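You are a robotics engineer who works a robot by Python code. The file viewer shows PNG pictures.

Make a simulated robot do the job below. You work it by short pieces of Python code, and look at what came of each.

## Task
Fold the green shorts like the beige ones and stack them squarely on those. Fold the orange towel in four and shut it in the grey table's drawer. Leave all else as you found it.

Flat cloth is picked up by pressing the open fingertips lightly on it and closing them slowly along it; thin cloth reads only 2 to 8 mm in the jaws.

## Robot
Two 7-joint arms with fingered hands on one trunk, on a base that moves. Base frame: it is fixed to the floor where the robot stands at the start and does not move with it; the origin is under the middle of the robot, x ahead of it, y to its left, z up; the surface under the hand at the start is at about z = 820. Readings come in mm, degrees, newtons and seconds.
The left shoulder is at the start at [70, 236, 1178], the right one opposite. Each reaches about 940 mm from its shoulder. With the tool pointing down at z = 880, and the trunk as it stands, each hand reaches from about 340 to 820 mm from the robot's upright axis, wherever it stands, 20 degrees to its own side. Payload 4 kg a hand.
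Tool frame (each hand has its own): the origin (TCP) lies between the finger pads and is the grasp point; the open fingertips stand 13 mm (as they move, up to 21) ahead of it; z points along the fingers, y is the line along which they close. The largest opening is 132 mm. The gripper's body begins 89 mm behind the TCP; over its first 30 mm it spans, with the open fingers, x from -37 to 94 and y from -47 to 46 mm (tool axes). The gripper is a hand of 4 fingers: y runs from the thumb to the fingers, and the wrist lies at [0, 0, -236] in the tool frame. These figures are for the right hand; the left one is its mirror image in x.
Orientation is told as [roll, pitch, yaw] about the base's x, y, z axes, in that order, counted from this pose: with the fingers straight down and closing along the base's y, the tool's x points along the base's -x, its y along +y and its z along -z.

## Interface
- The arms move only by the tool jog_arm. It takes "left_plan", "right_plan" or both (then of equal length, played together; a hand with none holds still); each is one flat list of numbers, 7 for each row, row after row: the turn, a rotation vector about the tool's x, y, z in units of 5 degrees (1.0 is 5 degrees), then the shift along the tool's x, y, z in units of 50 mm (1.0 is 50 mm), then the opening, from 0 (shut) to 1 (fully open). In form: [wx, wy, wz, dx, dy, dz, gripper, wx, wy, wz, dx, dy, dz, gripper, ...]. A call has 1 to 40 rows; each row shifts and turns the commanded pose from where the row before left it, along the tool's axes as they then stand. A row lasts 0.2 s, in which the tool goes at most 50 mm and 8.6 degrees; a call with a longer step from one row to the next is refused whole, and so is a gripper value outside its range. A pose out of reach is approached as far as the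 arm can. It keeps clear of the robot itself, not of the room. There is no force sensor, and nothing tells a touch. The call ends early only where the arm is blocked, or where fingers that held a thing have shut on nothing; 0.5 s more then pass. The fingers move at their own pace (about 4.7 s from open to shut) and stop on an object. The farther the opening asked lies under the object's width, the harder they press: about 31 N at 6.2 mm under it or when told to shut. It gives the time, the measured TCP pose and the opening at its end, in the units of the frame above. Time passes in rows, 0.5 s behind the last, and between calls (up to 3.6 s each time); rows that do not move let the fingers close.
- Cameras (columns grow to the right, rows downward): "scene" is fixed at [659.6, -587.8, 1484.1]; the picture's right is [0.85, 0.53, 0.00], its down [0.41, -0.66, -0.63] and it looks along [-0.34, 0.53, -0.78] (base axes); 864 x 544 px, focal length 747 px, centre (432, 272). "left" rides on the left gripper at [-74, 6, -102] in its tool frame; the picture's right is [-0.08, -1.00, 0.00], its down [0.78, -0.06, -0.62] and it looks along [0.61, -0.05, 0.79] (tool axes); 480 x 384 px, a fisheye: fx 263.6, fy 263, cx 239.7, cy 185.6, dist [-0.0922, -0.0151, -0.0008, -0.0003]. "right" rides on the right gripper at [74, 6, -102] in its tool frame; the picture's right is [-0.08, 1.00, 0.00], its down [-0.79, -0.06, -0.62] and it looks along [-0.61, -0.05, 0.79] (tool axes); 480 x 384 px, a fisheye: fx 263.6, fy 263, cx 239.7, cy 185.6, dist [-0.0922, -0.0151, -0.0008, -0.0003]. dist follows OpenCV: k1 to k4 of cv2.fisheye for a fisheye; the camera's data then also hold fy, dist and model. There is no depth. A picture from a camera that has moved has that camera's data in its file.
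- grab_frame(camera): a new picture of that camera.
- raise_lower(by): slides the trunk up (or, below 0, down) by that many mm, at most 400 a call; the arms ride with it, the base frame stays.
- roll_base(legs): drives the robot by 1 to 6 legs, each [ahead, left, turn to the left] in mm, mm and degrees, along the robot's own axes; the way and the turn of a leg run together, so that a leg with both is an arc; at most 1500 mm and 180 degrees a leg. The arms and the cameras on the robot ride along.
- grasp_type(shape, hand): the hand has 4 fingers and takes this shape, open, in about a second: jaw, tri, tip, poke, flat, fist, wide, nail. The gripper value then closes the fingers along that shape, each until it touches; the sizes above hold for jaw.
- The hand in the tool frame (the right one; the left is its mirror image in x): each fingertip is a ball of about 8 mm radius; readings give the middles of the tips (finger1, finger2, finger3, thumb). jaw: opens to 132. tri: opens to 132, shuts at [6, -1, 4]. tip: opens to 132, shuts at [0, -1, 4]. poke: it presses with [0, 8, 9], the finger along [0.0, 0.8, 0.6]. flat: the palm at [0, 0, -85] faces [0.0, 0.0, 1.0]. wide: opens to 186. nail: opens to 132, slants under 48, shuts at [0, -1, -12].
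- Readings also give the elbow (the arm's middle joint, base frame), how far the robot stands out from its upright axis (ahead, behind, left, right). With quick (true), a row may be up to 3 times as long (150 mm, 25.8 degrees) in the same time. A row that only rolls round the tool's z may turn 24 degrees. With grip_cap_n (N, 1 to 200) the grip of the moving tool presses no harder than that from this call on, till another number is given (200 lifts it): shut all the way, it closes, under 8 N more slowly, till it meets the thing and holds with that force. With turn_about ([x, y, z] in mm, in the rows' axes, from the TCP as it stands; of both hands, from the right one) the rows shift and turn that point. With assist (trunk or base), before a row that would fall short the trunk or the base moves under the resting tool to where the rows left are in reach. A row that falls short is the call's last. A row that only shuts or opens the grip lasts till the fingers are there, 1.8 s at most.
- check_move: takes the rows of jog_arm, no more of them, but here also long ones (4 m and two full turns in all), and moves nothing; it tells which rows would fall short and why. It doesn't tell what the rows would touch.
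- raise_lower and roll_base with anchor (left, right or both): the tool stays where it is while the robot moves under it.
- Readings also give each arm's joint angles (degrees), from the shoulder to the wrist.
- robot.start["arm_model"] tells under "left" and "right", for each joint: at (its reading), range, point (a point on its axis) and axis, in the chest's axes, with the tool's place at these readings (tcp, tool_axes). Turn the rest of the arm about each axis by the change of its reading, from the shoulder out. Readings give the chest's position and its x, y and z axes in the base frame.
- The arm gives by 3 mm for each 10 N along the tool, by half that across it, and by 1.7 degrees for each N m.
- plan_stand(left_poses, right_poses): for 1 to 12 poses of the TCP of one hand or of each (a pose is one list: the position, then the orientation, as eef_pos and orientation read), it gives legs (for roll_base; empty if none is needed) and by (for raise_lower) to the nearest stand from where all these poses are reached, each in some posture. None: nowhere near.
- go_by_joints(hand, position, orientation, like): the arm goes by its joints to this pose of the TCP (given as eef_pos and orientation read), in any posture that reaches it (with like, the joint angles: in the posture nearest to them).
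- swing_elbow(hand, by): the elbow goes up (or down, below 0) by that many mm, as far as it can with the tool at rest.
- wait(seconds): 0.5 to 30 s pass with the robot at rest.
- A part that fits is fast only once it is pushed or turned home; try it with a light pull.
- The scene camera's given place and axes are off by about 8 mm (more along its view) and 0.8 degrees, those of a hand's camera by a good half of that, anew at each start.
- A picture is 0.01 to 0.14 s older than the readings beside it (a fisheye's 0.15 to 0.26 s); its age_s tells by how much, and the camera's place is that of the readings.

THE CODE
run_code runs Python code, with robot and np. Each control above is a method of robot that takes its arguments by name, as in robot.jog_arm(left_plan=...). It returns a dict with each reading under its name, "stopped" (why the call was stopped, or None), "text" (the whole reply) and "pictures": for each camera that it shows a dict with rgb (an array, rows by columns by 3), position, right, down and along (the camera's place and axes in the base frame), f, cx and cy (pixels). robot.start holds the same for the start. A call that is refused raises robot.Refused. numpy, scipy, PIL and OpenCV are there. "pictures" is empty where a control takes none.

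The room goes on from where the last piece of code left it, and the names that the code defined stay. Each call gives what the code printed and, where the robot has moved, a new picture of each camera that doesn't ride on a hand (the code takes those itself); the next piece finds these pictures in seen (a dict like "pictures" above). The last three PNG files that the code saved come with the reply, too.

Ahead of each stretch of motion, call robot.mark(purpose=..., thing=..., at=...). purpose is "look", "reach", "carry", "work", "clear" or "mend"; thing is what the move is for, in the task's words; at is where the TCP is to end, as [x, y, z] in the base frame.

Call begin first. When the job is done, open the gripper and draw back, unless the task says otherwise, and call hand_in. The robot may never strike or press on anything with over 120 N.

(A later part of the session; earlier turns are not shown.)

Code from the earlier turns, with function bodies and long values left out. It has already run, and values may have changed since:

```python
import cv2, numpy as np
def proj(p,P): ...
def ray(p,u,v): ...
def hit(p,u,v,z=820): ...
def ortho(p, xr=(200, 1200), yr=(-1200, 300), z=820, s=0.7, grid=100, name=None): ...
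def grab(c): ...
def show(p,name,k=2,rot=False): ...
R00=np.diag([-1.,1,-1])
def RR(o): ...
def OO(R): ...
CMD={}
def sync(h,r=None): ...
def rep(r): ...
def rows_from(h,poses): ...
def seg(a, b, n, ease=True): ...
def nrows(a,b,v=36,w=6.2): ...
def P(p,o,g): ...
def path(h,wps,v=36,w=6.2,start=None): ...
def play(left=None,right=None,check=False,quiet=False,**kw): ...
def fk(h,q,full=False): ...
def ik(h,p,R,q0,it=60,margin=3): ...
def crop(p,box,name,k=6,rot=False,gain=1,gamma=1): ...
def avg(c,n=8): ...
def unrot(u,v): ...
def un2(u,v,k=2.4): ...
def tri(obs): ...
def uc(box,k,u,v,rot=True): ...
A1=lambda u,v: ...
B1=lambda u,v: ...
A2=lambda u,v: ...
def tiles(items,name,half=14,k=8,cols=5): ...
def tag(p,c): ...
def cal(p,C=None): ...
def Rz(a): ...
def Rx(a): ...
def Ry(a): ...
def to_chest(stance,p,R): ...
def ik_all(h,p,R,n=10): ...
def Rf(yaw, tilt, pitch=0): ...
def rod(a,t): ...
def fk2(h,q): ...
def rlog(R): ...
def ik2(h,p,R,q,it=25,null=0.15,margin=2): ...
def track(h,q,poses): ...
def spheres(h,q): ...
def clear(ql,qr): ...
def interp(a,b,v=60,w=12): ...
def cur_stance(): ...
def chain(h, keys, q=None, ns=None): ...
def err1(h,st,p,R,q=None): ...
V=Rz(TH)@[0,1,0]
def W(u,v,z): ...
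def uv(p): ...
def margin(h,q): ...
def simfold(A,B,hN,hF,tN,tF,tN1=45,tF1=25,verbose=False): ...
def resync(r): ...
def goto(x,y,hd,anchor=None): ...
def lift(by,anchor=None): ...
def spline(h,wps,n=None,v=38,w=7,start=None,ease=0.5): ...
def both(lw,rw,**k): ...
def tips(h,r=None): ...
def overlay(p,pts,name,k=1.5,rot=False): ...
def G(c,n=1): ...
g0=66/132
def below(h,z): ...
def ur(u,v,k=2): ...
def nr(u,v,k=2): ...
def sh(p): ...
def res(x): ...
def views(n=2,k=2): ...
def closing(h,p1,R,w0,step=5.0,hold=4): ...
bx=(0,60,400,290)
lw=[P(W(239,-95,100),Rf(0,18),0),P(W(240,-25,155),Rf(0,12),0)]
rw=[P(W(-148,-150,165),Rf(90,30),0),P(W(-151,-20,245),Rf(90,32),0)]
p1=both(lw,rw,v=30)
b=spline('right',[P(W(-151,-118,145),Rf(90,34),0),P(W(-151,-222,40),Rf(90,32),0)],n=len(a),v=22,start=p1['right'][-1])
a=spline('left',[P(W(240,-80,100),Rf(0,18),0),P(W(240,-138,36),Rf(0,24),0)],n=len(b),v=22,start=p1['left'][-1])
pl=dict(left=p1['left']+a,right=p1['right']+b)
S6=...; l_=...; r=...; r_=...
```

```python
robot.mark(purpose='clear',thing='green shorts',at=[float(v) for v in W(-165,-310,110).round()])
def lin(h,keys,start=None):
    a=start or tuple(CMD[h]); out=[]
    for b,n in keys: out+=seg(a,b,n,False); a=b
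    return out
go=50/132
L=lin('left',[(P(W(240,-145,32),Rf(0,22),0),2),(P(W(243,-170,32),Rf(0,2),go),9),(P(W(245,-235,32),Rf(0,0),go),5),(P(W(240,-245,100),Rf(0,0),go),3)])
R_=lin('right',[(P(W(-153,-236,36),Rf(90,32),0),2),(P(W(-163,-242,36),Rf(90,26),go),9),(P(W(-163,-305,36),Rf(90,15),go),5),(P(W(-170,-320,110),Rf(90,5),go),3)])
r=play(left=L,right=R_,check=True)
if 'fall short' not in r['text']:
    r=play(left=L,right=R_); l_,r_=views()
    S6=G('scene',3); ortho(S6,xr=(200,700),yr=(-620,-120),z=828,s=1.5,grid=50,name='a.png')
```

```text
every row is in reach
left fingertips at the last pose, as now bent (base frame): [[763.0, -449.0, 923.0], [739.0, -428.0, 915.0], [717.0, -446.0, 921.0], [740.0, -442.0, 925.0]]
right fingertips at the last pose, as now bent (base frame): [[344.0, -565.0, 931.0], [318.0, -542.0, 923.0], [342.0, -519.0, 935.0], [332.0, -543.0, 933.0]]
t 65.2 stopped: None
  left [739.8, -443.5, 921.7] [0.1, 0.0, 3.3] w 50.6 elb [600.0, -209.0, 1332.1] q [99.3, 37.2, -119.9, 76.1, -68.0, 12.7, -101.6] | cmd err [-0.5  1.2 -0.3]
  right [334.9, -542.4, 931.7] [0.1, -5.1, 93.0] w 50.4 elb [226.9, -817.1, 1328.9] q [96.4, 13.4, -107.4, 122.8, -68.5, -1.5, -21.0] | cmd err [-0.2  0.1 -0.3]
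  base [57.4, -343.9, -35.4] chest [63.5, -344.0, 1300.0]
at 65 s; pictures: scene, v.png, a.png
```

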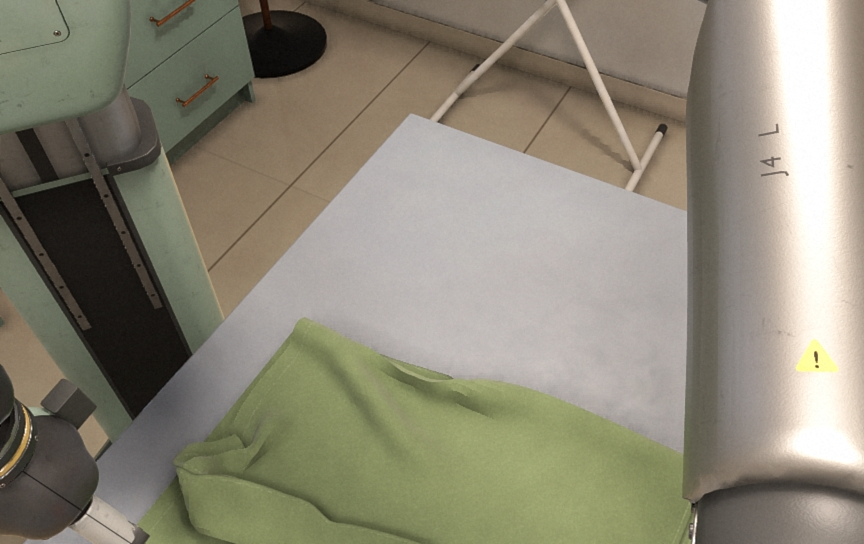

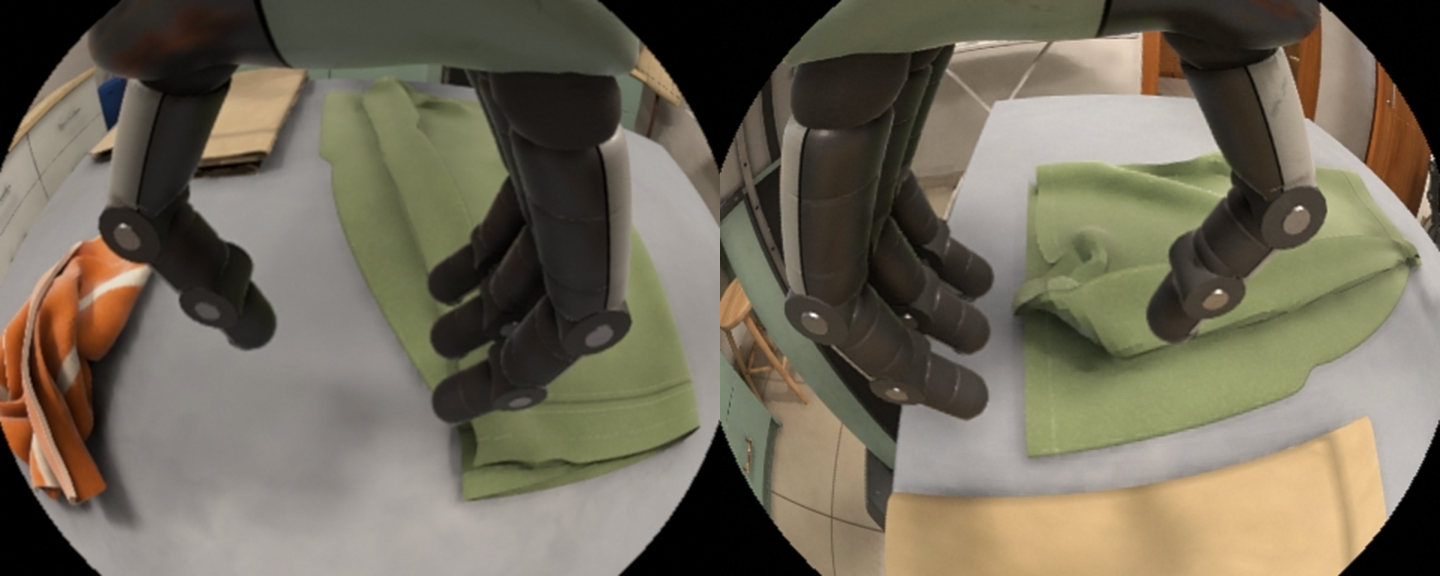

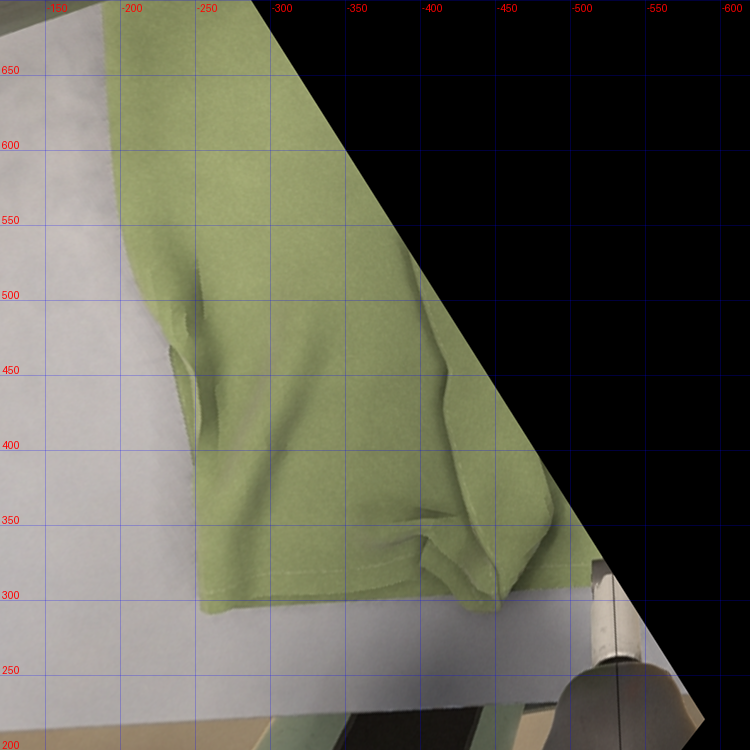

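```python
crop(S6,(130,380,560,544),'a.png',2.8,gamma=0.9)
r_=G('right',4); crop(r_,(0,80,330,300),'b.png',3.6,True,gamma=0.8)
ortho(r_,xr=(220,820),yr=(-620,-150),z=832,s=1.6,grid=50,name='c.png')
```

```text
at 65 s; pictures: a.png, b.png, c.png
```

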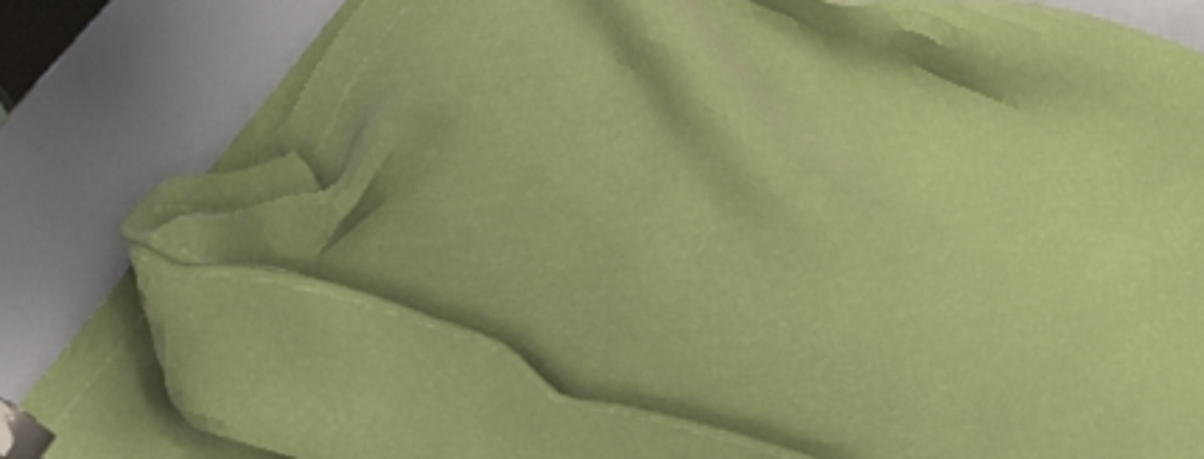

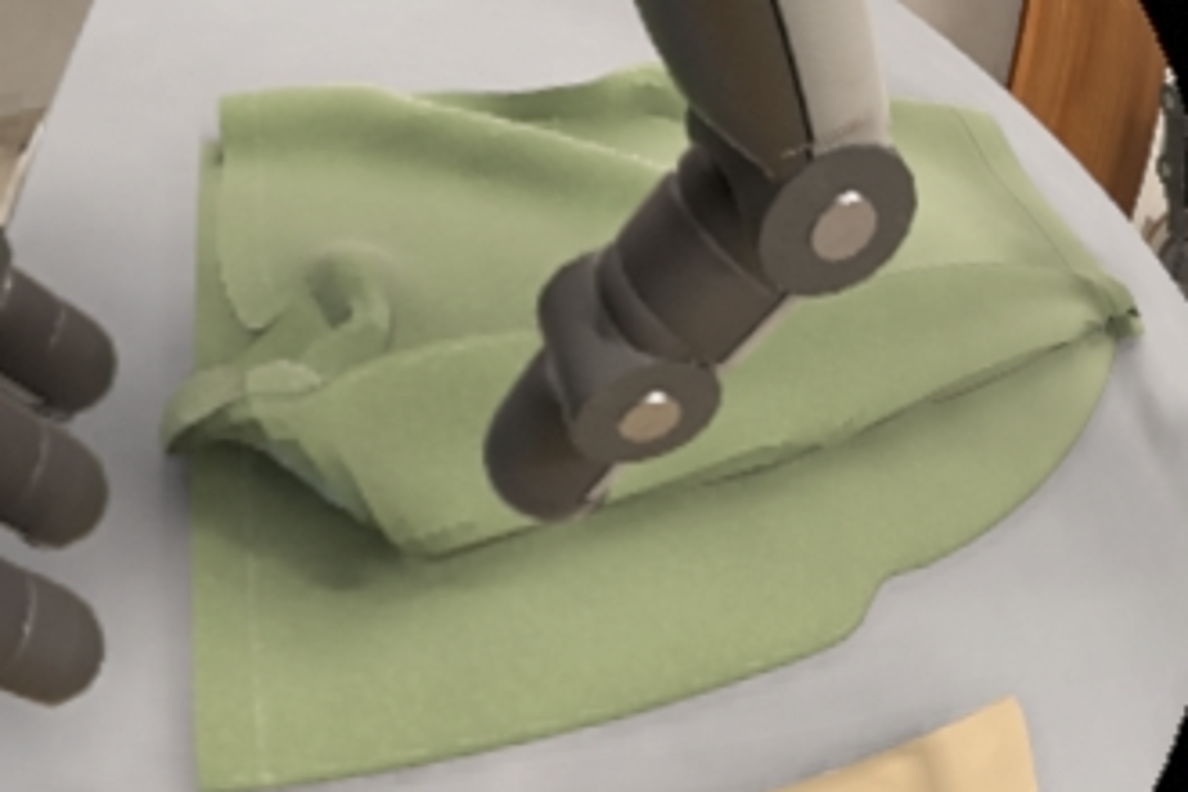

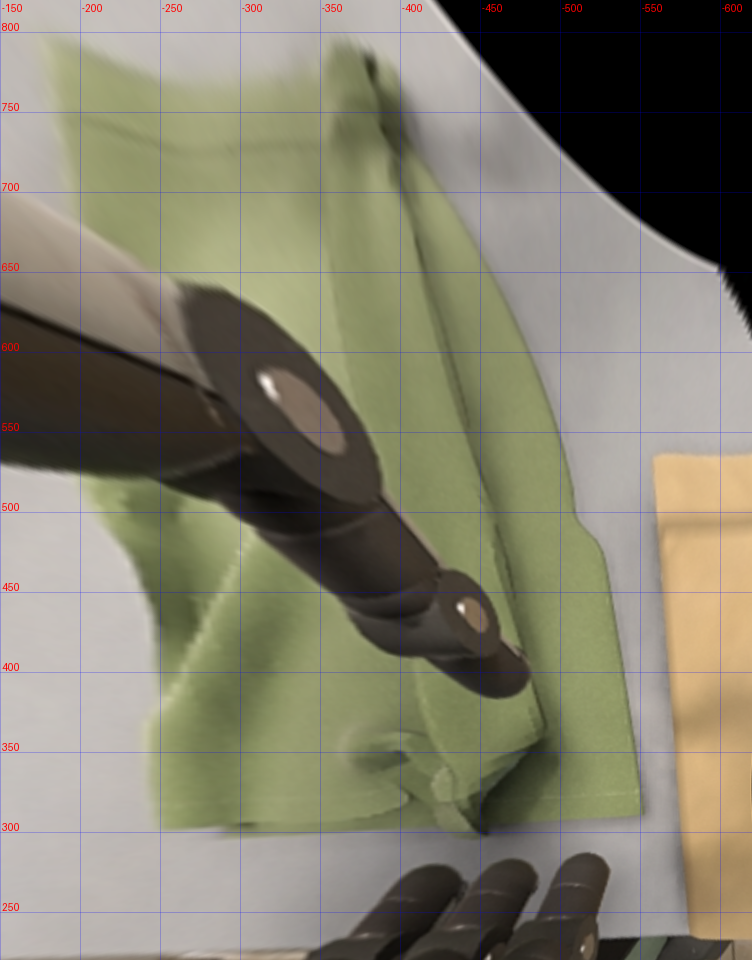

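```python
sc=lambda u,v:(S6,uc((130,380,560,544),2.8,u,v,False)); rc=lambda u,v:(r_,uc((0,80,330,300),3.6,u,v))
print('curl corner',tri([sc(195,425),rc(425,558)]))
print('hem corner',tri([sc(122,236),rc(168,447)]))
print('hem z',tri([sc(290,120),rc(248,328)]))
print('inner corner',tri([(S6,(303,318)),rc(220,97)]))
for uv_ in [(500,343),(560,393),(820,457),(300,272)]: print('seam',hit(S6,*sc(*uv_)[1],838).round())
def fingerpose(h,pt,R,w):
    # TCP pose that puts the middle finger's tip centre at pt
    return np.asarray(pt,float)-R@np.array([0,w/2+8.5,5])
for tl in [-25,-15,-8]:
    R=Rf(0,tl); w=80
    L=path('left',[P(fingerpose('left',[590,-330,880],R,w),R,w/132),P(fingerpose('left',[590,-330,842],R,w),R,w/132),P(fingerpose('left',[600,-500,842],R,w),R,w/132)])
    R_=path('right',[P(fingerpose('left',[380,-380,880],R,w),R,w/132),P(fingerpose('left',[380,-380,842],R,w),R,w/132),P(fingerpose('left',[385,-545,842],R,w),R,w/132)])
    print(tl); play(left=L,right=R_,check=True)
```

```text
curl corner (array([ 363.7, -489.9,  832.2]), [1.0, 1.0])
hem corner (array([ 299.1, -455.5,  835.1]), [0.4, 0.4])
hem z (array([ 315.2, -392. ,  823.6]), [3.5, 3.5])
inner corner (array([ 301.1, -262. ,  839. ]), [1.5, 1.5])
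seam [ 430. -418.  838.]
seam [ 456. -421.  838.]
seam [ 536. -394.  838.]
seam [ 359. -434.  838.]
-25
right hand would fall short: row 12, 13, 14, 15, 16 (row 12: joint 2, 5 at its end (1 is at the shoulder); short by 10.0 mm and 6.0 degrees; another posture of the arm reaches the last pose; with assist the robot looks for a place from which the rows are in reach)
left fingertips at the last pose, as now bent (base frame): [[623.0, -512.0, 848.0], [600.0, -514.0, 848.0], [577.0, -515.0, 848.0], [604.0, -575.0, 878.0]]
right fingertips at the last pose, as now bent (base frame): [[363.0, -560.0, 848.0], [386.0, -559.0, 848.0], [409.0, -558.0, 848.0], [389.0, -620.0, 878.0]]
-15
right hand would fall short: row 14, 15 (row 14: joint 2, 5 at its end (1 is at the shoulder); short by 3.0 mm and 2.0 degrees; another posture of the arm reaches the last pose; with assist the robot looks for a place from which the rows are in reach)
left fingertips at the last pose, as now bent (base frame): [[623.0, -513.0, 846.0], [600.0, -515.0, 846.0], [578.0, -516.0, 845.0], [604.0, -580.0, 864.0]]
right fingertips at the last pose, as now bent (base frame): [[363.0, -561.0, 845.0], [386.0, -560.0, 845.0], [409.0, -559.0, 845.0], [389.0, -625.0, 864.0]]
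-8
every row is in reach
left fingertips at the last pose, as now bent (base frame): [[623.0, -514.0, 844.0], [600.0, -515.0, 844.0], [578.0, -516.0, 844.0], [604.0, -582.0, 854.0]]
right fingertips at the last pose, as now bent (base frame): [[363.0, -561.0, 843.0], [386.0, -560.0, 843.0], [409.0, -559.0, 844.0], [389.0, -627.0, 854.0]]
at 65 s; pictures: scene
```

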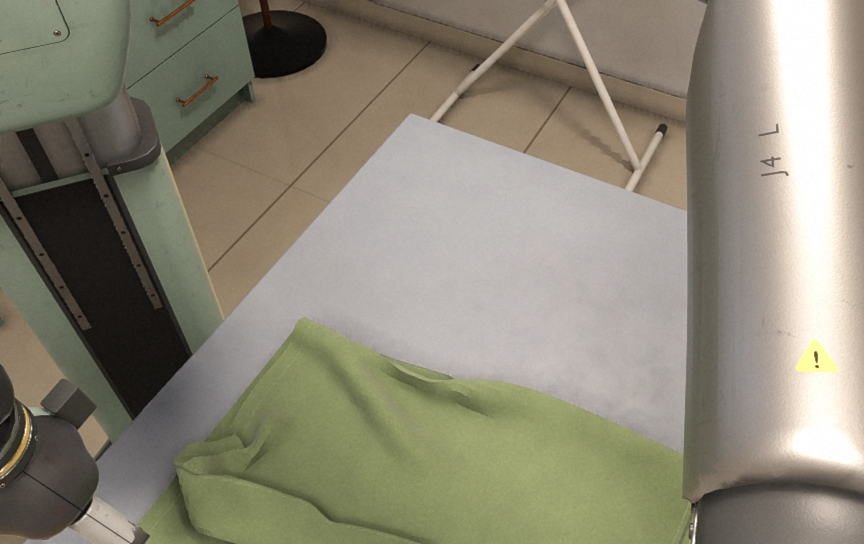

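```python
robot.mark(purpose='mend',thing='curled side edge of the green shorts',at=[385,-470,841])
g1=20/132
RL=Rf(0,2); RRt=Rf(180,2)
pL=np.array([570,-377,840.5]); pR=np.array([387,-422,840.5])
lw=[P(pL+[40,-15,60],RL,g1),P(pL+[0,0,25],RL,g1),P(pL+[0,0,8],RL,g1)]
rw=[P(pR+[-10,-25,65],Rf(160,2),g1),P(pR+[0,0,25],RRt,g1),P(pR+[0,0,8],RRt,g1)]
pl=both(lw,rw,v=30)
r=play(**pl,check=True)
full=dict(left=pl['left']+[P(pL-V*50,RL,.9)],right=pl['right']+[P(pR-V*50,RRt,.9)]); r2=play(**full,check=True)
if 'fall short' not in r['text']+r2['text']:
    r=play(**pl); print(r['left_fingertips'],r['right_fingertips']); l_,r_=views()
```

```text
every row is in reach
left fingertips at the last pose, as now bent (base frame): [[591.0, -342.0, 844.0], [568.0, -344.0, 844.0], [545.0, -345.0, 844.0], [572.0, -412.0, 843.0]]
right fingertips at the last pose, as now bent (base frame): [[412.0, -453.0, 842.0], [389.0, -455.0, 842.0], [366.0, -456.0, 842.0], [385.0, -387.0, 845.0]]
every row is in reach
left fingertips at the last pose, as now bent (base frame): [[594.0, -392.0, 836.0], [571.0, -394.0, 836.0], [548.0, -395.0, 836.0], [574.0, -461.0, 835.0]]
right fingertips at the last pose, as now bent (base frame): [[414.0, -503.0, 834.0], [391.0, -504.0, 834.0], [368.0, -506.0, 834.0], [388.0, -437.0, 837.0]]
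t 69.4 stopped: None
  left [569.5, -376.1, 848.5] [2.2, -0.1, 3.1] w 20.0 elb [597.9, -142.0, 1297.0] q [92.5, 48.5, -120.7, 112.7, -64.8, -9.0, -79.4] | cmd err [-0.5  0.9  0. ]
  right [387.6, -421.9, 847.7] [-1.8, -0.2, -177.0] w 20.5 elb [313.9, -669.1, 1298.0] q [91.9, -15.5, -117.9, 99.8, -59.9, -2.3, -104.7] | cmd err [ 0.6  0.1 -0.8]
  base [57.4, -343.9, -35.4] chest [63.5, -343.1, 1301.4]
[[-23.7, 18.8, 5.0], [0.2, 17.6, 4.8], [23.1, 17.9, 5.3], [-0.4, -20.0, 2.6]] [[22.9, 17.9, 5.2], [-0.6, 17.7, 4.7], [-22.3, 17.5, 3.3], [0.8, -20.7, 2.8]]
at 69 s; pictures: scene, v.png
```

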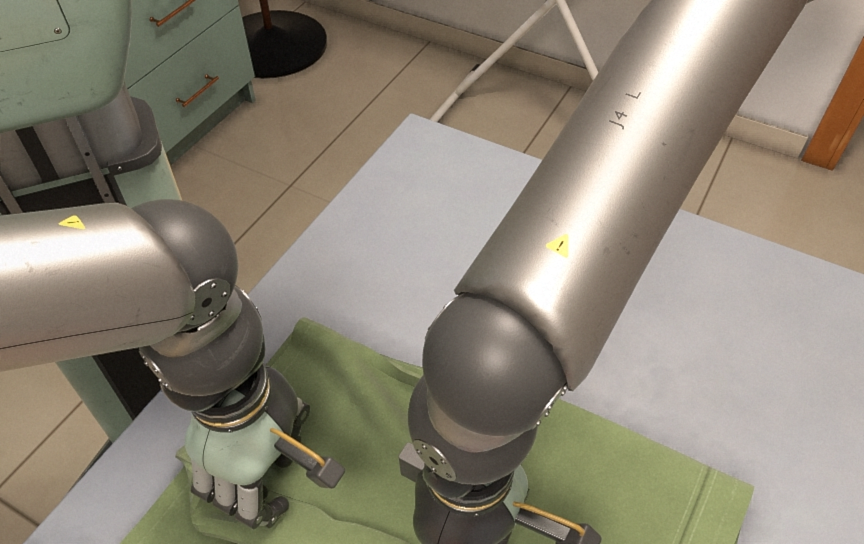

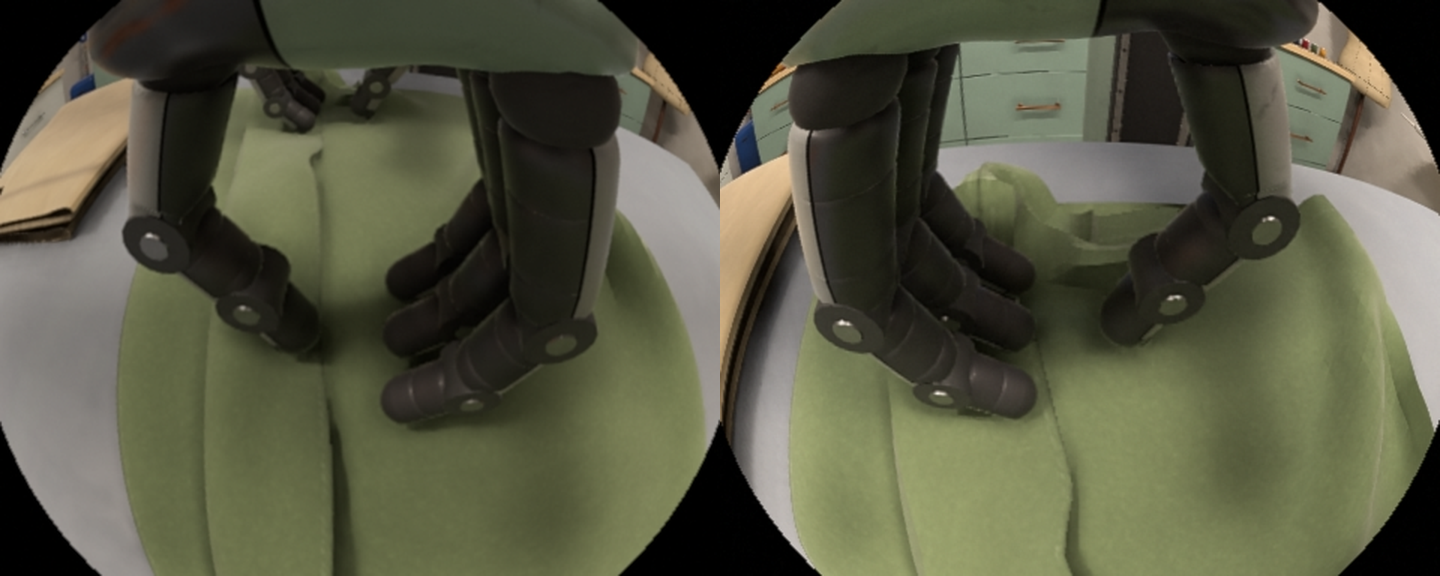

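```python
pL=pL+[0,-4,0]
r=play(left=[P(pL,RL,g1)]*2,right=[P(pR,RRt,g1)]*2)
n=19
L=[P(pL-V*(2.55*(i+1)),RL,(20+5.1*(i+1))/132) for i in range(n)]
R_=[P(pR-V*(2.55*(i+1)),RRt,(20+5.1*(i+1))/132) for i in range(n)]
r=play(left=L,right=R_); print(r['left_fingertips'],r['right_fingertips']); l_,r_=views()
```

```text
t 71.2 stopped: None
  left [569.4, -380.1, 840.7] [2.2, -0.1, 3.1] w 18.9 elb [599.1, -147.0, 1292.1] q [91.4, 47.5, -120.7, 111.2, -63.9, -9.4, -79.8] | cmd err [-0.6  0.9  0.2]
  right [387.2, -421.8, 843.6] [-1.5, -0.1, -177.0] w 20.5 elb [314.0, -669.0, 1289.0] q [90.2, -15.4, -117.3, 98.9, -61.4, -3.5, -105.5] | cmd err [0.2 0.2 3.1]
  base [57.4, -343.9, -35.4] chest [62.6, -342.8, 1301.9]
t 75.5 stopped: None
  left [572.8, -428.0, 839.8] [2.2, -0.1, 3.1] w 108.9 elb [601.9, -194.0, 1289.0] q [90.8, 39.9, -119.0, 105.3, -64.5, -6.4, -77.3] | cmd err [ 0.1  1.4 -0.7]
  right [390.3, -466.7, 844.2] [-1.0, 0.2, -176.6] w 120.3 elb [300.9, -705.9, 1292.1] q [91.0, -8.9, -117.7, 101.6, -61.4, -4.5, -109.9] | cmd err [0.6 3.7 3.7]
  base [57.4, -343.9, -35.4] chest [62.8, -342.2, 1299.7]
[[-22.3, 65.1, 5.9], [0.4, 64.1, 6.2], [23.2, 64.7, 5.5], [-0.4, -70.8, 1.8]] [[22.7, 72.6, 5.2], [-0.7, 71.4, 4.8], [-22.8, 71.3, 5.0], [0.6, -68.9, 4.0]]
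at 76 s; pictures: scene, v.png
```

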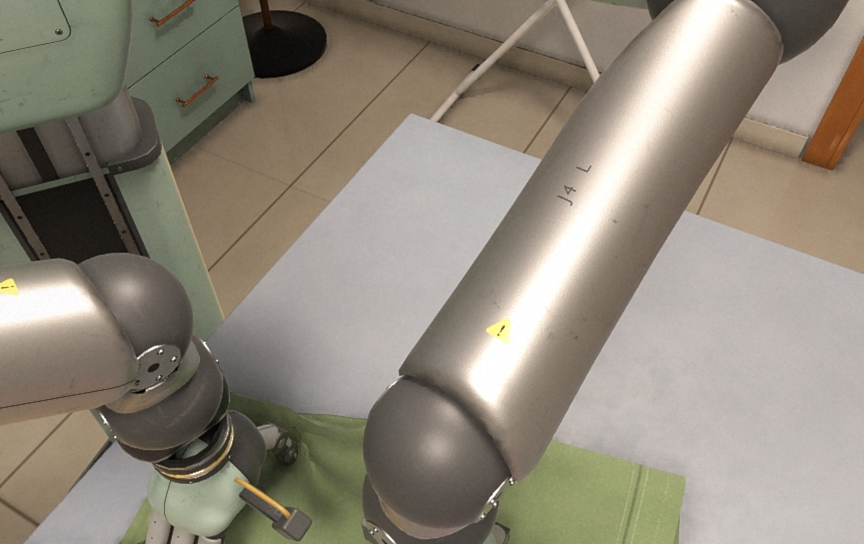

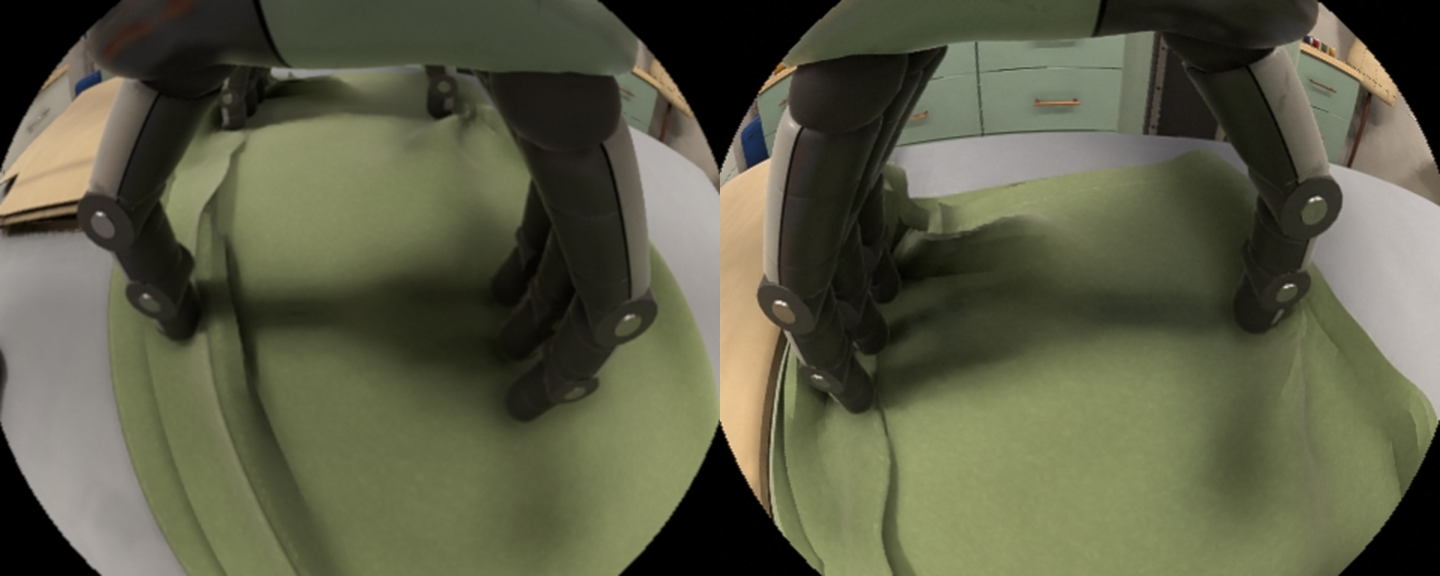

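```python
robot.mark(purpose='clear',thing='green shorts',at=[390,-470,940])
pl=both([P(CMD['left'][0]+[0,0,35],RL,.85),P([640,-420,950],Rf(0,0),.85)],[P(CMD['right'][0]+[0,0,35],RRt,.9),P([375,-480,945],Rf(170,0),.9)],v=30)
r=play(**pl); l_,r_=views(3)
ortho(l_,xr=(220,820),yr=(-680,-200),z=828,s=1.5,grid=50,name='a.png')
ortho(r_,xr=(220,620),yr=(-680,-200),z=828,s=2,grid=50,name='b.png')
```

```text
t 76.7 stopped: stopped in row 4 (right hand): the held thing left the tool; the commanded pose is now the measured one
  left [595.2, -425.6, 919.7] [1.0, 0.0, 3.1] w 110.0 elb [599.0, -165.0, 1334.0] q [100.5, 44.6, -116.5, 109.6, -70.5, 0.7, -77.7] | cmd err [-44.8  -5.6 -30.3]
  right [385.3, -473.2, 909.2] [-1.0, 0.0, 178.3] w 116.8 elb [292.0, -723.0, 1331.9] q [97.4, -5.5, -110.5, 108.7, -66.7, 0.3, -101.0] | cmd err [ 10.3   6.8 -35.8]
  base [57.4, -343.9, -35.4] chest [63.7, -343.7, 1298.8]
t: 76.7
left_eef_pos: [595.2, -425.6, 919.7]
left_orientation: [1.0, 0.0, 3.1]
left_grip_width: 110.0
left_shape: jaw
left_fingertips: [[-23.1, 64.9, 4.7], [0.5, 63.7, 5.3], [22.7, 64.6, 5.4], [-0.1, -66.2, 4.3]]
left_joint angles: [100.5, 44.6, -116.5, 109.6, -70.5, 0.7, -77.7]
left_elbow: [599.0, -165.0, 1334.0]
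right_eef_pos: [385.3, -473.2, 909.2]
right_orientation: [-1.0, 0.0, 178.3]
right_grip_width: 116.8
right_shape: jaw
right_fingertips: [[21.7, 68.3, 5.6], [0.2, 67.6, 5.3], [-23.4, 67.2, 5.5], [-0.4, -70.2, 4.3]]
right_joint angles: [97.4, -5.5, -110.5, 108.7, -66.7, 0.3, -101.0]
right_elbow: [292.0, -723.0, 1331.9]
left joints allow a turn about the tool's z of: [100.0, -250.0]
right joints allow a turn about the tool's z of: [270.0, -80.0]
trunk travel left (down, up): [-778.0, 162.0]
robot x, y, heading: [57.4, -343.9, -35.4]
stands out: [560.0, 290.0, 540.0, 300.0]
chest position: [63.7, -343.7, 1298.8]
chest axes: [[0.812, -0.5837, -0.0036], [0.5837, 0.812, -0.0014], [0.0037, -0.001, 1.0]]
stopped in row 4 (right hand): the held thing left the tool; the commanded pose is now the measured one
at 77 s; pictures: scene, v.png, a.png, b.png
```

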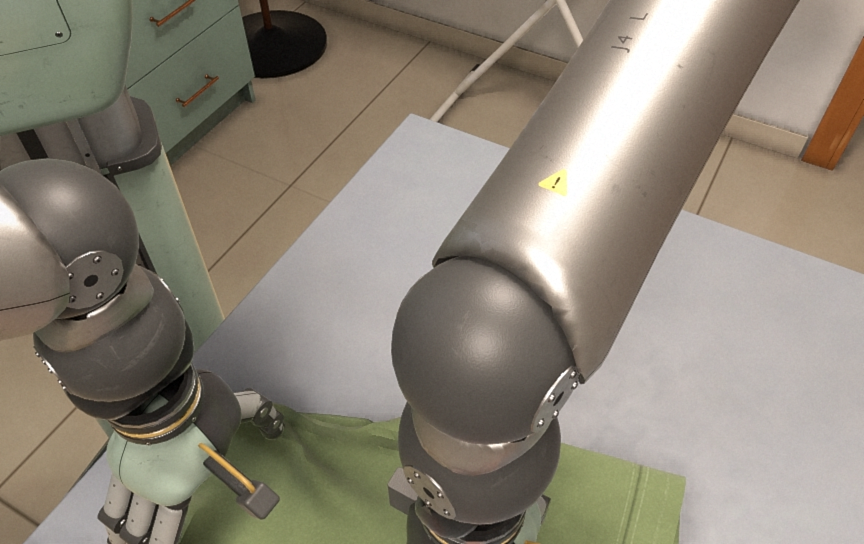

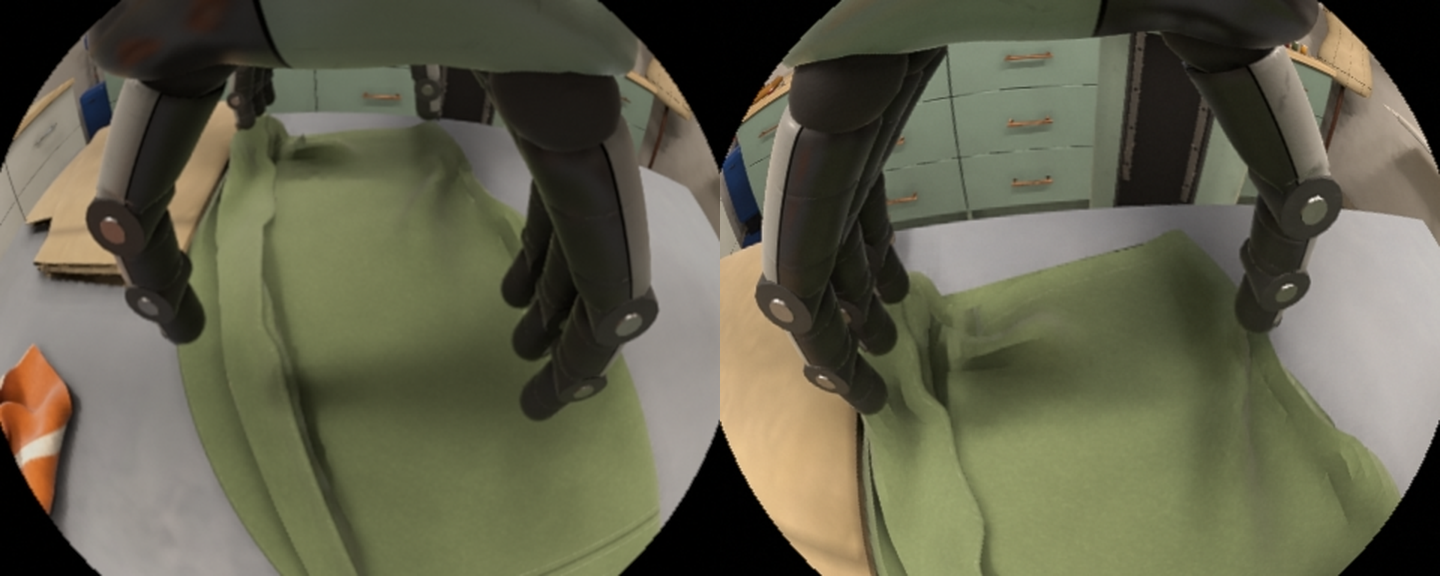

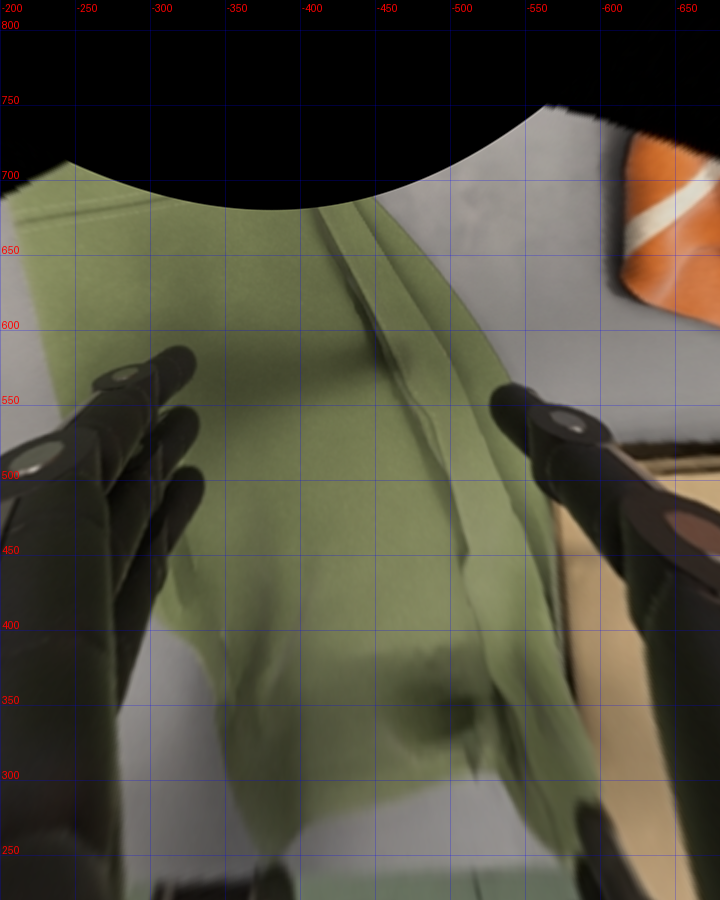

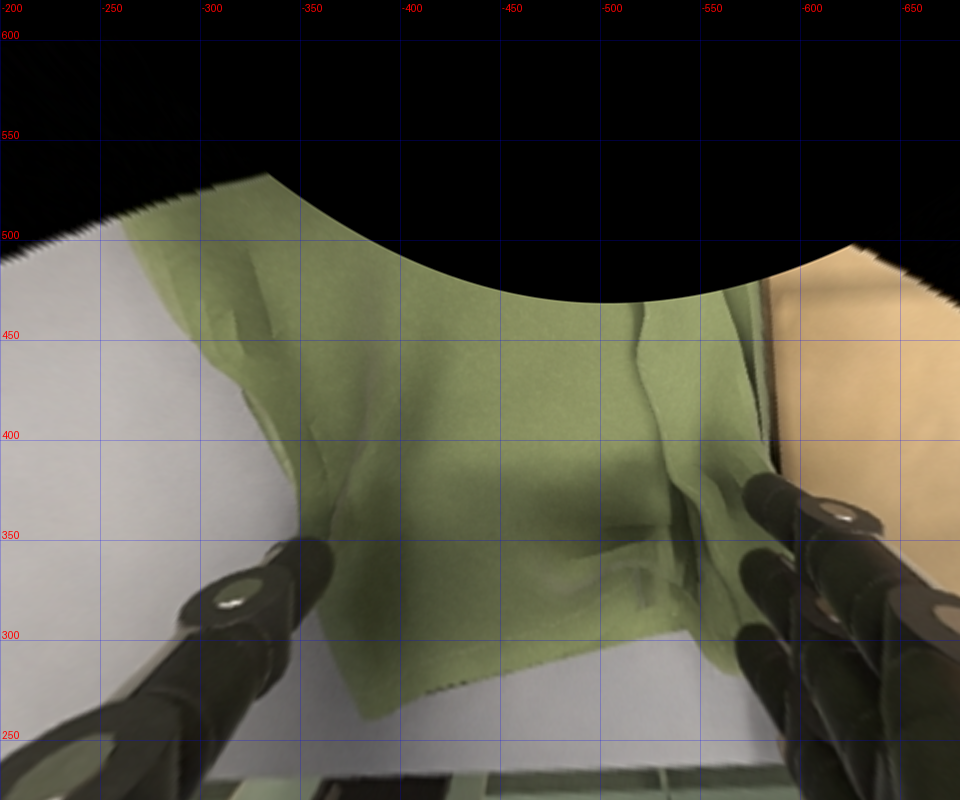

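```python
S7=G('scene',3)
for nm,q in [('corner',(685,477)),('edge2',(680,543)),('band',(641,465)),('band2',(632,543))]:
    print(nm,hit(S7,*q,832).round(1))
def Rw(yaw,pitch=0,tilt=0,th=0): return Rz(th)@Ry(pitch)@Rx(tilt)@Rz(yaw)@R00
th=12
c=np.array([715,-190,0.]); u2=Rz(th)@[1,0,0]; v2=Rz(th)@[0,1,0]
pl_=c-u2*15-v2*28+[0,0,838]; pr_=c-u2*15-v2*178+[0,0,838]
for st in [(60,-400,12,1300),(30,-400,12,1300),(60,-400,12,1360),(0,-380,8,1300)]:
  for yl,yr in [(90,-90),(90,90)]:
    a=chain('left',[(st,pl_,Rw(yl,th=th))],q=None); b=chain('right',[(st,pr_+[0,0,60],Rw(90,th=th)),(st,pr_+[0,0,60],Rw(0,th=th)),(st,pr_,Rw(yr,th=th))])
    print(st,yl,yr,a[-1][0].round(),round(a[-1][2]),b[-1][0].round(),round(b[-1][2]),round(clear(a[-1][0],b[-1][0])))
```

```text
corner [ 708.  -211.4  832. ]
edge2 [ 725.7 -272.3  832. ]
band [ 668.9 -222.   832. ]
band2 [ 690.1 -294.8  832. ]
(60, -400, 12, 1300) 90 -90 [  80.  -17. -141.   17.  -60.   41.  -40.] 1 [  77.   -7. -103.   13.  -75.    8.  112.] 1 -10
(60, -400, 12, 1300) 90 90 [  80.  -17. -141.   17.  -60.   41.  -40.] 1 [  84.   -1. -127.   35.  -62.   26.  -45.] 0 -29
(30, -400, 12, 1300) 90 -90 [  80.  -16. -145.   18.  -54.   44.  -35.] 22 [  81.   -9. -145.   20.  -54.   44.  139.] 4 -28
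(30, -400, 12, 1300) 90 90 [  80.  -16. -145.   18.  -54.   44.  -35.] 22 [  81.   -9. -145.   20.  -54.   44.  -41.] 4 -28
(60, -400, 12, 1360) 90 -90 [  78.  -13. -145.   27.  -47.   37.  -28.] 13 [  75.   -9. -141.   18.  -54.   37.  137.] 1 -19
(60, -400, 12, 1360) 90 90 [  78.  -13. -145.   27.  -47.   37.  -28.] 13 [  77.   -8. -144.   25.  -49.   38.  -37.] 0 -16
(0, -380, 8, 1300) 90 -90 [  80.  -14. -145.   17.  -53.   45.  -32.] 33 [  79.  -12. -145.   13.  -54.   47.  135.] 35 -20
(0, -380, 8, 1300) 90 90 [  80.  -14. -145.   17.  -53.   45.  -32.] 33 [  80.  -12. -145.   15.  -53.   46.  -44.] 36 -19
at 77 s; pictures: none, as the robot has not moved
```

```python
th=15; c=np.array([708,-211,0.]); u2=Rz(th)@[1,0,0]; v2=Rz(th)@[0,1,0]
pl_=c-u2*20-v2*25+[0,0,838]; pr_=c-u2*20-v2*175+[0,0,838]
print(pl_,pr_)
def clear2(ql,qr):
    a=spheres('left',ql);b=spheres('right',qr)
    D=(np.linalg.norm(a[:,None,:3]-b[None,:,:3],axis=2)-a[:,None,3]-b[None,:,3]); i=np.unravel_index(D.argmin(),D.shape); return round(D.min()),tuple(int(k) for k in i)
for st in [(110,-330,4,1300),(110,-330,4,1260)]:
  for tl,tr in [(0,0),(-10,4)]:
    kl=[(st,pl_+[0,0,70],Rw(90,0,tl,th)),(st,pl_,Rw(90,0,tl,th))]; kr=[(st,pr_+[-150,0,90],Rw(90,th=th)),(st,pr_+[-50,0,70],Rw(0,th=th)),(st,pr_,Rw(-90,0,tr,th))]
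    for s2,x,z,pt in [(st,680,1050,-35),(st,720,1330,-70)]:
        kl.append((s2,np.array([x,-290+72,z]),Rw(90,pt,-10,4))); kr.append((s2,np.array([x,-290-72,z]),Rw(-90,pt,10,4)))
    s3=(-170,-670,3,st[3])
    for x,z,pt in [(450,1330,-70),(350,1210,-65),(250,1105,-55),(380,985,-35),(500,870,-15)]:
        kl.append((s3,np.array([x,-655+72,z]),Rw(90,pt,-10,3))); kr.append((s3,np.array([x,-655-72,z]),Rw(-90,pt,10,3)))
    a=chain('left',kl)[1:]; b=chain('right',kr)[2:]
    print(st,tl,tr)
    for x,y in zip(a,b): print('  ',x[0].round(),round(x[2]),y[0].round(),round(y[2]),clear2(x[0],y[0]))
```

```text
[ 695.1519596  -240.32452656  838.        ] [ 733.97481637 -385.2134005   838.        ]
(110, -330, 4, 1300) 0 0
   [  85.    6. -114.   63.  -66.    7.  -20.] 0 [  80.   10. -103.   55.  -72.    1.  125.] 0 (-2, (14, 17))
   [ 105.   33. -106.  118.  -63.  -26.  -11.] 0 [ 93.  35. -91. 120. -74. -30. 167.] 0 (32, (14, 17))
   [128.  34. -99. 124. -70. -36.  -7.] 0 [115.  36. -82. 126. -82. -39. 170.] 2 (34, (14, 17))
   [ 128.   31. -100.  122.  -70.  -36.   -7.] 0 [116.  39. -85. 125. -78. -39. 166.] 0 (33, (14, 17))
   [ 130.   19. -110.  142.  -82.  -42.   31.] 1 [ 96.  45. -78. 142. -82. -48. 170.] 43 (53, (14, 17))
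   [ 128.   -5. -118.  142.  -82.  -35.   57.] 57 [ 76.  42. -79. 142. -82. -58. 170.] 96 (3, (14, 17))
   [ 101.   29. -114.  119.  -56.  -34.   -9.] 0 [ 75.  39. -82. 121. -75. -42. 159.] 0 (33, (14, 17))
   [  87.   14. -111.   67.  -52.   -1.  -36.] 0 [ 73.  23. -84.  69. -65. -17. 128.] 0 (32, (14, 17))
(110, -330, 4, 1300) -10 4
   [  82.   16. -107.   71.  -60.    3.  -22.] 0 [  80.   13. -102.   56.  -71.    3.  123.] 0 (25, (14, 17))
   [ 102.   34. -102.  118.  -66.  -27.  -12.] 0 [ 93.  35. -91. 119. -74. -30. 167.] 0 (33, (14, 17))
   [127.  34. -98. 124. -71. -36.  -8.] 0 [115.  36. -82. 126. -82. -39. 170.] 2 (34, (14, 17))
   [127.  31. -99. 122. -70. -36.  -7.] 0 [116.  39. -85. 125. -78. -39. 166.] 0 (33, (14, 17))
   [ 130.   19. -110.  142.  -82.  -42.   31.] 1 [ 96.  45. -78. 142. -82. -48. 170.] 43 (53, (14, 17))
   [ 128.   -5. -118.  142.  -82.  -35.   57.] 57 [ 76.  42. -79. 142. -82. -58. 170.] 96 (3, (14, 17))
   [ 101.   29. -114.  119.  -56.  -34.   -9.] 0 [ 75.  39. -82. 121. -75. -42. 159.] 0 (33, (14, 17))
   [  87.   14. -111.   67.  -52.   -1.  -36.] 0 [ 73.  23. -84.  69. -65. -17. 128.] 0 (32, (14, 17))
(110, -330, 4, 1260) 0 0
   [  91.    7. -114.   67.  -68.   10.  -17.] 0 [  86.   12. -107.   61.  -73.    6.  129.] 0 (-2, (14, 17))
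   [ 111.   33. -106.  119.  -64.  -20.   -9.] 0 [100.  35. -91. 120. -76. -24. 170.] 0 (32, (14, 17))
   [133.  34. -99. 121. -70. -30.  -9.] 0 [123.  36. -84. 123. -80. -33. 169.] 0 (33, (14, 17))
   [133.  31. -99. 119. -69. -30.  -9.] 0 [123.  39. -86. 122. -76. -33. 165.] 0 (33, (14, 17))
   [ 136.   23. -107.  142.  -79.  -35.   25.] 0 [104.  47. -76. 142. -82. -39. 170.] 45 (59, (14, 17))
   [ 131.    5. -109.  142.  -82.  -25.   46.] 62 [ 90.  44. -76. 142. -82. -37. 170.] 106 (12, (14, 17))
   [ 105.   29. -111.  121.  -61.  -29.   -6.] 0 [ 83.  38. -84. 123. -78. -36. 166.] 0 (32, (14, 17))
   [  91.   16. -110.   71.  -55.    0.  -34.] 0 [ 79.  24. -88.  72. -67. -13. 133.] 0 (32, (14, 17))
(110, -330, 4, 1260) -10 4
   [  87.   17. -108.   75.  -62.    6.  -19.] 0 [  86.   14. -105.   62.  -71.    7.  128.] 0 (25, (14, 17))
   [ 108.   33. -102.  119.  -67.  -21.   -9.] 0 [100.  35. -92. 120. -75. -24. 170.] 0 (33, (14, 17))
   [132.  34. -98. 121. -70. -30.  -9.] 0 [123.  36. -84. 123. -80. -33. 169.] 0 (33, (14, 17))
   [132.  31. -98. 119. -70. -30.  -9.] 0 [123.  39. -86. 122. -76. -33. 165.] 0 (33, (14, 17))
   [ 136.   23. -107.  142.  -79.  -35.   25.] 0 [104.  47. -76. 142. -82. -39. 170.] 45 (59, (14, 17))
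   [ 131.    5. -109.  142.  -82.  -25.   46.] 62 [ 90.  44. -76. 142. -82. -37. 170.] 106 (12, (14, 17))
   [ 105.   29. -111.  121.  -61.  -29.   -6.] 0 [ 83.  38. -84. 123. -78. -36. 166.] 0 (32, (14, 17))
   [  91.   16. -110.   71.  -55.    0.  -34.] 0 [ 79.  24. -88.  72. -67. -13. 133.] 0 (32, (14, 17))
at 77 s; pictures: none, as the robot has not moved
```

```python
st=(110,-330,4,1300)
kl=[(st,pl_+[0,0,70],Rw(90,0,-4,th)),(st,pl_,Rw(90,3,-4,th))]; kr=[(st,pr_+[-100,0,90],Rw(120,th=th)),(st,pr_,Rw(90,3,4,th))]
for s2,x,z,pt in [(st,680,1050,-30),(st,720,1330,-60)]:
    kl.append((s2,np.array([x,-290+72,z]),Rw(90,pt,-8,4))); kr.append((s2,np.array([x,-290-72,z]),Rw(90,pt,8,4)))
a=chain('left',kl); b=chain('right',kr)
for x,y in zip(a,b): print('  ',x[0].round(),round(x[2]),y[0].round(),round(y[2]),clear2(x[0],y[0]))
qa,qb=a[-1][0],b[-1][0]
for bx_,zc in [(-240,1300),(-280,1300),(-260,1240),(-260,1360)]:
  for ptm in [-35,-55]:
    s3=(bx_,-690,3,zc); kl=[];kr=[]
    for x,z,pt in [(450,1330,-60),(350,1210,(ptm-60)/2),(245,1115,ptm),(380,985,(ptm-25)/2),(500,870,-25)]:
        kl.append((s3,np.array([x,-655+72,z]),Rw(90,pt,-8,3))); kr.append((s3,np.array([x,-655-72,z]),Rw(90,pt,8,3)))
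    a=chain('left',kl,qa); b=chain('right',kr,qb)
    print(s3,ptm,[round(x[2]) for x in a],[round(x[2]) for x in b],[clear2(x[0],y[0])[0] for x,y in zip(a,b)],a[2][0].round(),a[-1][0].round())
```

```text
[  91.   12. -108.   73.  -70.    7.  -17.] 0 [  99.   21. -114.   96.  -69.    6.  -57.] 0 (46, (9, 9))
   [  84.    8. -111.   62.  -65.    9.  -23.] 0 [  85.    8. -116.   53.  -66.   17.  -53.] 0 (47, (9, 9))
   [ 105.   31. -104.  114.  -67.  -19.  -10.] 0 [ 103.   32. -101.  116.  -70.  -20.   -9.] 0 (66, (16, 16))
   [132.  31. -99. 118. -72. -21.  -7.] 0 [132.  33. -98. 120. -73. -21.  -7.] 0 (66, (16, 16))
(-240, -690, 3, 1300) -35 [0, 0, 0, 0, 0] [0, 0, 0, 0, 0] [66, 66, 66, 66, 66] [ 122.   31. -107.  136.  -71.  -17.   11.] [  84.   12. -112.   57.  -45.   -5.  -44.]
(-240, -690, 3, 1300) -55 [0, 0, 15, 0, 0] [0, 0, 14, 0, 0] [66, 66, 18, 66, 66] [ 121.   17. -115.  142.  -82.  -43.   35.] [  84.   12. -112.   57.  -45.   -5.  -44.]
(-280, -690, 3, 1300) -35 [0, 0, 0, 0, 0] [0, 0, 0, 0, 0] [66, 66, 66, 66, 66] [ 118.   32. -105.  128.  -70.  -17.    3.] [  82.    3. -112.   37.  -45.    3.  -51.]
(-280, -690, 3, 1300) -55 [0, 0, 0, 0, 0] [0, 0, 1, 0, 0] [66, 66, 58, 66, 66] [ 117.   24. -113.  138.  -77.  -46.   21.] [  81.    3. -111.   36.  -46.    3.  -52.]
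(-260, -690, 3, 1240) -35 [0, 0, 0, 0, 0] [0, 0, 0, 0, 0] [66, 66, 66, 66, 66] [ 128.   33. -103.  131.  -72.   -7.    6.] [  90.   10. -113.   55.  -49.    0.  -42.]
(-260, -690, 3, 1240) -55 [0, 0, 2, 0, 0] [0, 0, 3, 0, 0] [66, 66, 63, 66, 66] [ 124.   26. -105.  142.  -82.  -33.   24.] [  89.   11. -110.   54.  -50.   -2.  -44.]
(-260, -690, 3, 1360) -35 [0, 0, 0, 0, 0] [0, 0, 0, 0, 0] [66, 66, 66, 66, 66] [ 111.   31. -109.  131.  -69.  -27.    6.] [  75.    3. -110.   36.  -41.   -1.  -53.]
(-260, -690, 3, 1360) -55 [0, 0, 0, 0, 0] [0, 0, 0, 0, 0] [66, 66, 23, 66, 66] [ 110.   17. -120.  138.  -82.  -56.   33.] [  76.    3. -113.   36.  -40.    0.  -51.]
at 77 s; pictures: none, as the robot has not moved
```

```python
robot.mark(purpose='reach',thing='waistband of the green shorts',at=[734,-385,840])
goto(110,-330,4)
up=np.array([0,0,55])
pl=both([P(pl_+[-40,40,85],Rw(70,0,-4,th),g0),P(pl_+up,Rw(90,3,-4,th),g0)],[P(pr_+[-120,40,85],Rw(140,0,2,th),g0),P(pr_+up,Rw(90,3,3,th),g0)])
r=play(**pl,check=True)
if 'fall short' not in r['text']:
    r=play(**pl); l_,r_=views(3)
    ortho(l_,xr=(550,850),yr=(-500,-150),z=830,s=2.4,grid=50,name='a.png')
    ortho(r_,xr=(550,850),yr=(-500,-150),z=830,s=2.4,grid=50,name='b.png')
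```

```text
t 79.4 stopped: None
  left [581.5, -57.8, 919.2] [1.0, -0.1, 41.9] w 109.8 elb [420.9, 147.0, 1334.1] q [100.5, 44.6, -116.5, 109.6, -70.6, 0.7, -77.7] | cmd err [0. 0. 0.]
  right [447.1, -226.1, 909.4] [-0.9, -0.1, -143.0] w 117.3 elb [529.9, -480.1, 1332.0] q [97.4, -5.6, -110.4, 108.7, -66.7, 0.4, -101.0] | cmd err [0. 0. 0.]
  base [110.7, -329.5, 2.7] chest [115.2, -326.4, 1298.8]
every row is in reach
left fingertips at the last pose, as now bent (base frame): [[626.0, -236.0, 890.0], [632.0, -258.0, 892.0], [638.0, -280.0, 893.0], [758.0, -224.0, 887.0]]
right fingertips at the last pose, as now bent (base frame): [[673.0, -425.0, 891.0], [668.0, -403.0, 892.0], [662.0, -380.0, 894.0], [800.0, -367.0, 887.0]]
t 84.1 stopped: None
  left [694.7, -240.8, 892.9] [2.8, 4.0, 105.3] w 66.0 elb [508.9, -17.0, 1281.2] q [88.4, 14.1, -105.0, 72.2, -71.8, 6.9, -18.7] | cmd err [-0.5 -0.5 -0.1]
  right [733.5, -385.0, 893.6] [3.0, -2.9, 104.9] w 65.8 elb [540.9, -577.2, 1287.0] q [89.8, 10.6, -109.4, 60.4, -73.1, 13.2, -50.8] | cmd err [-0.5  0.2  0.6]
  base [110.7, -329.5, 2.7] chest [116.8, -328.7, 1298.5]
at 84 s; pictures: scene, v.png, a.png, b.png
```

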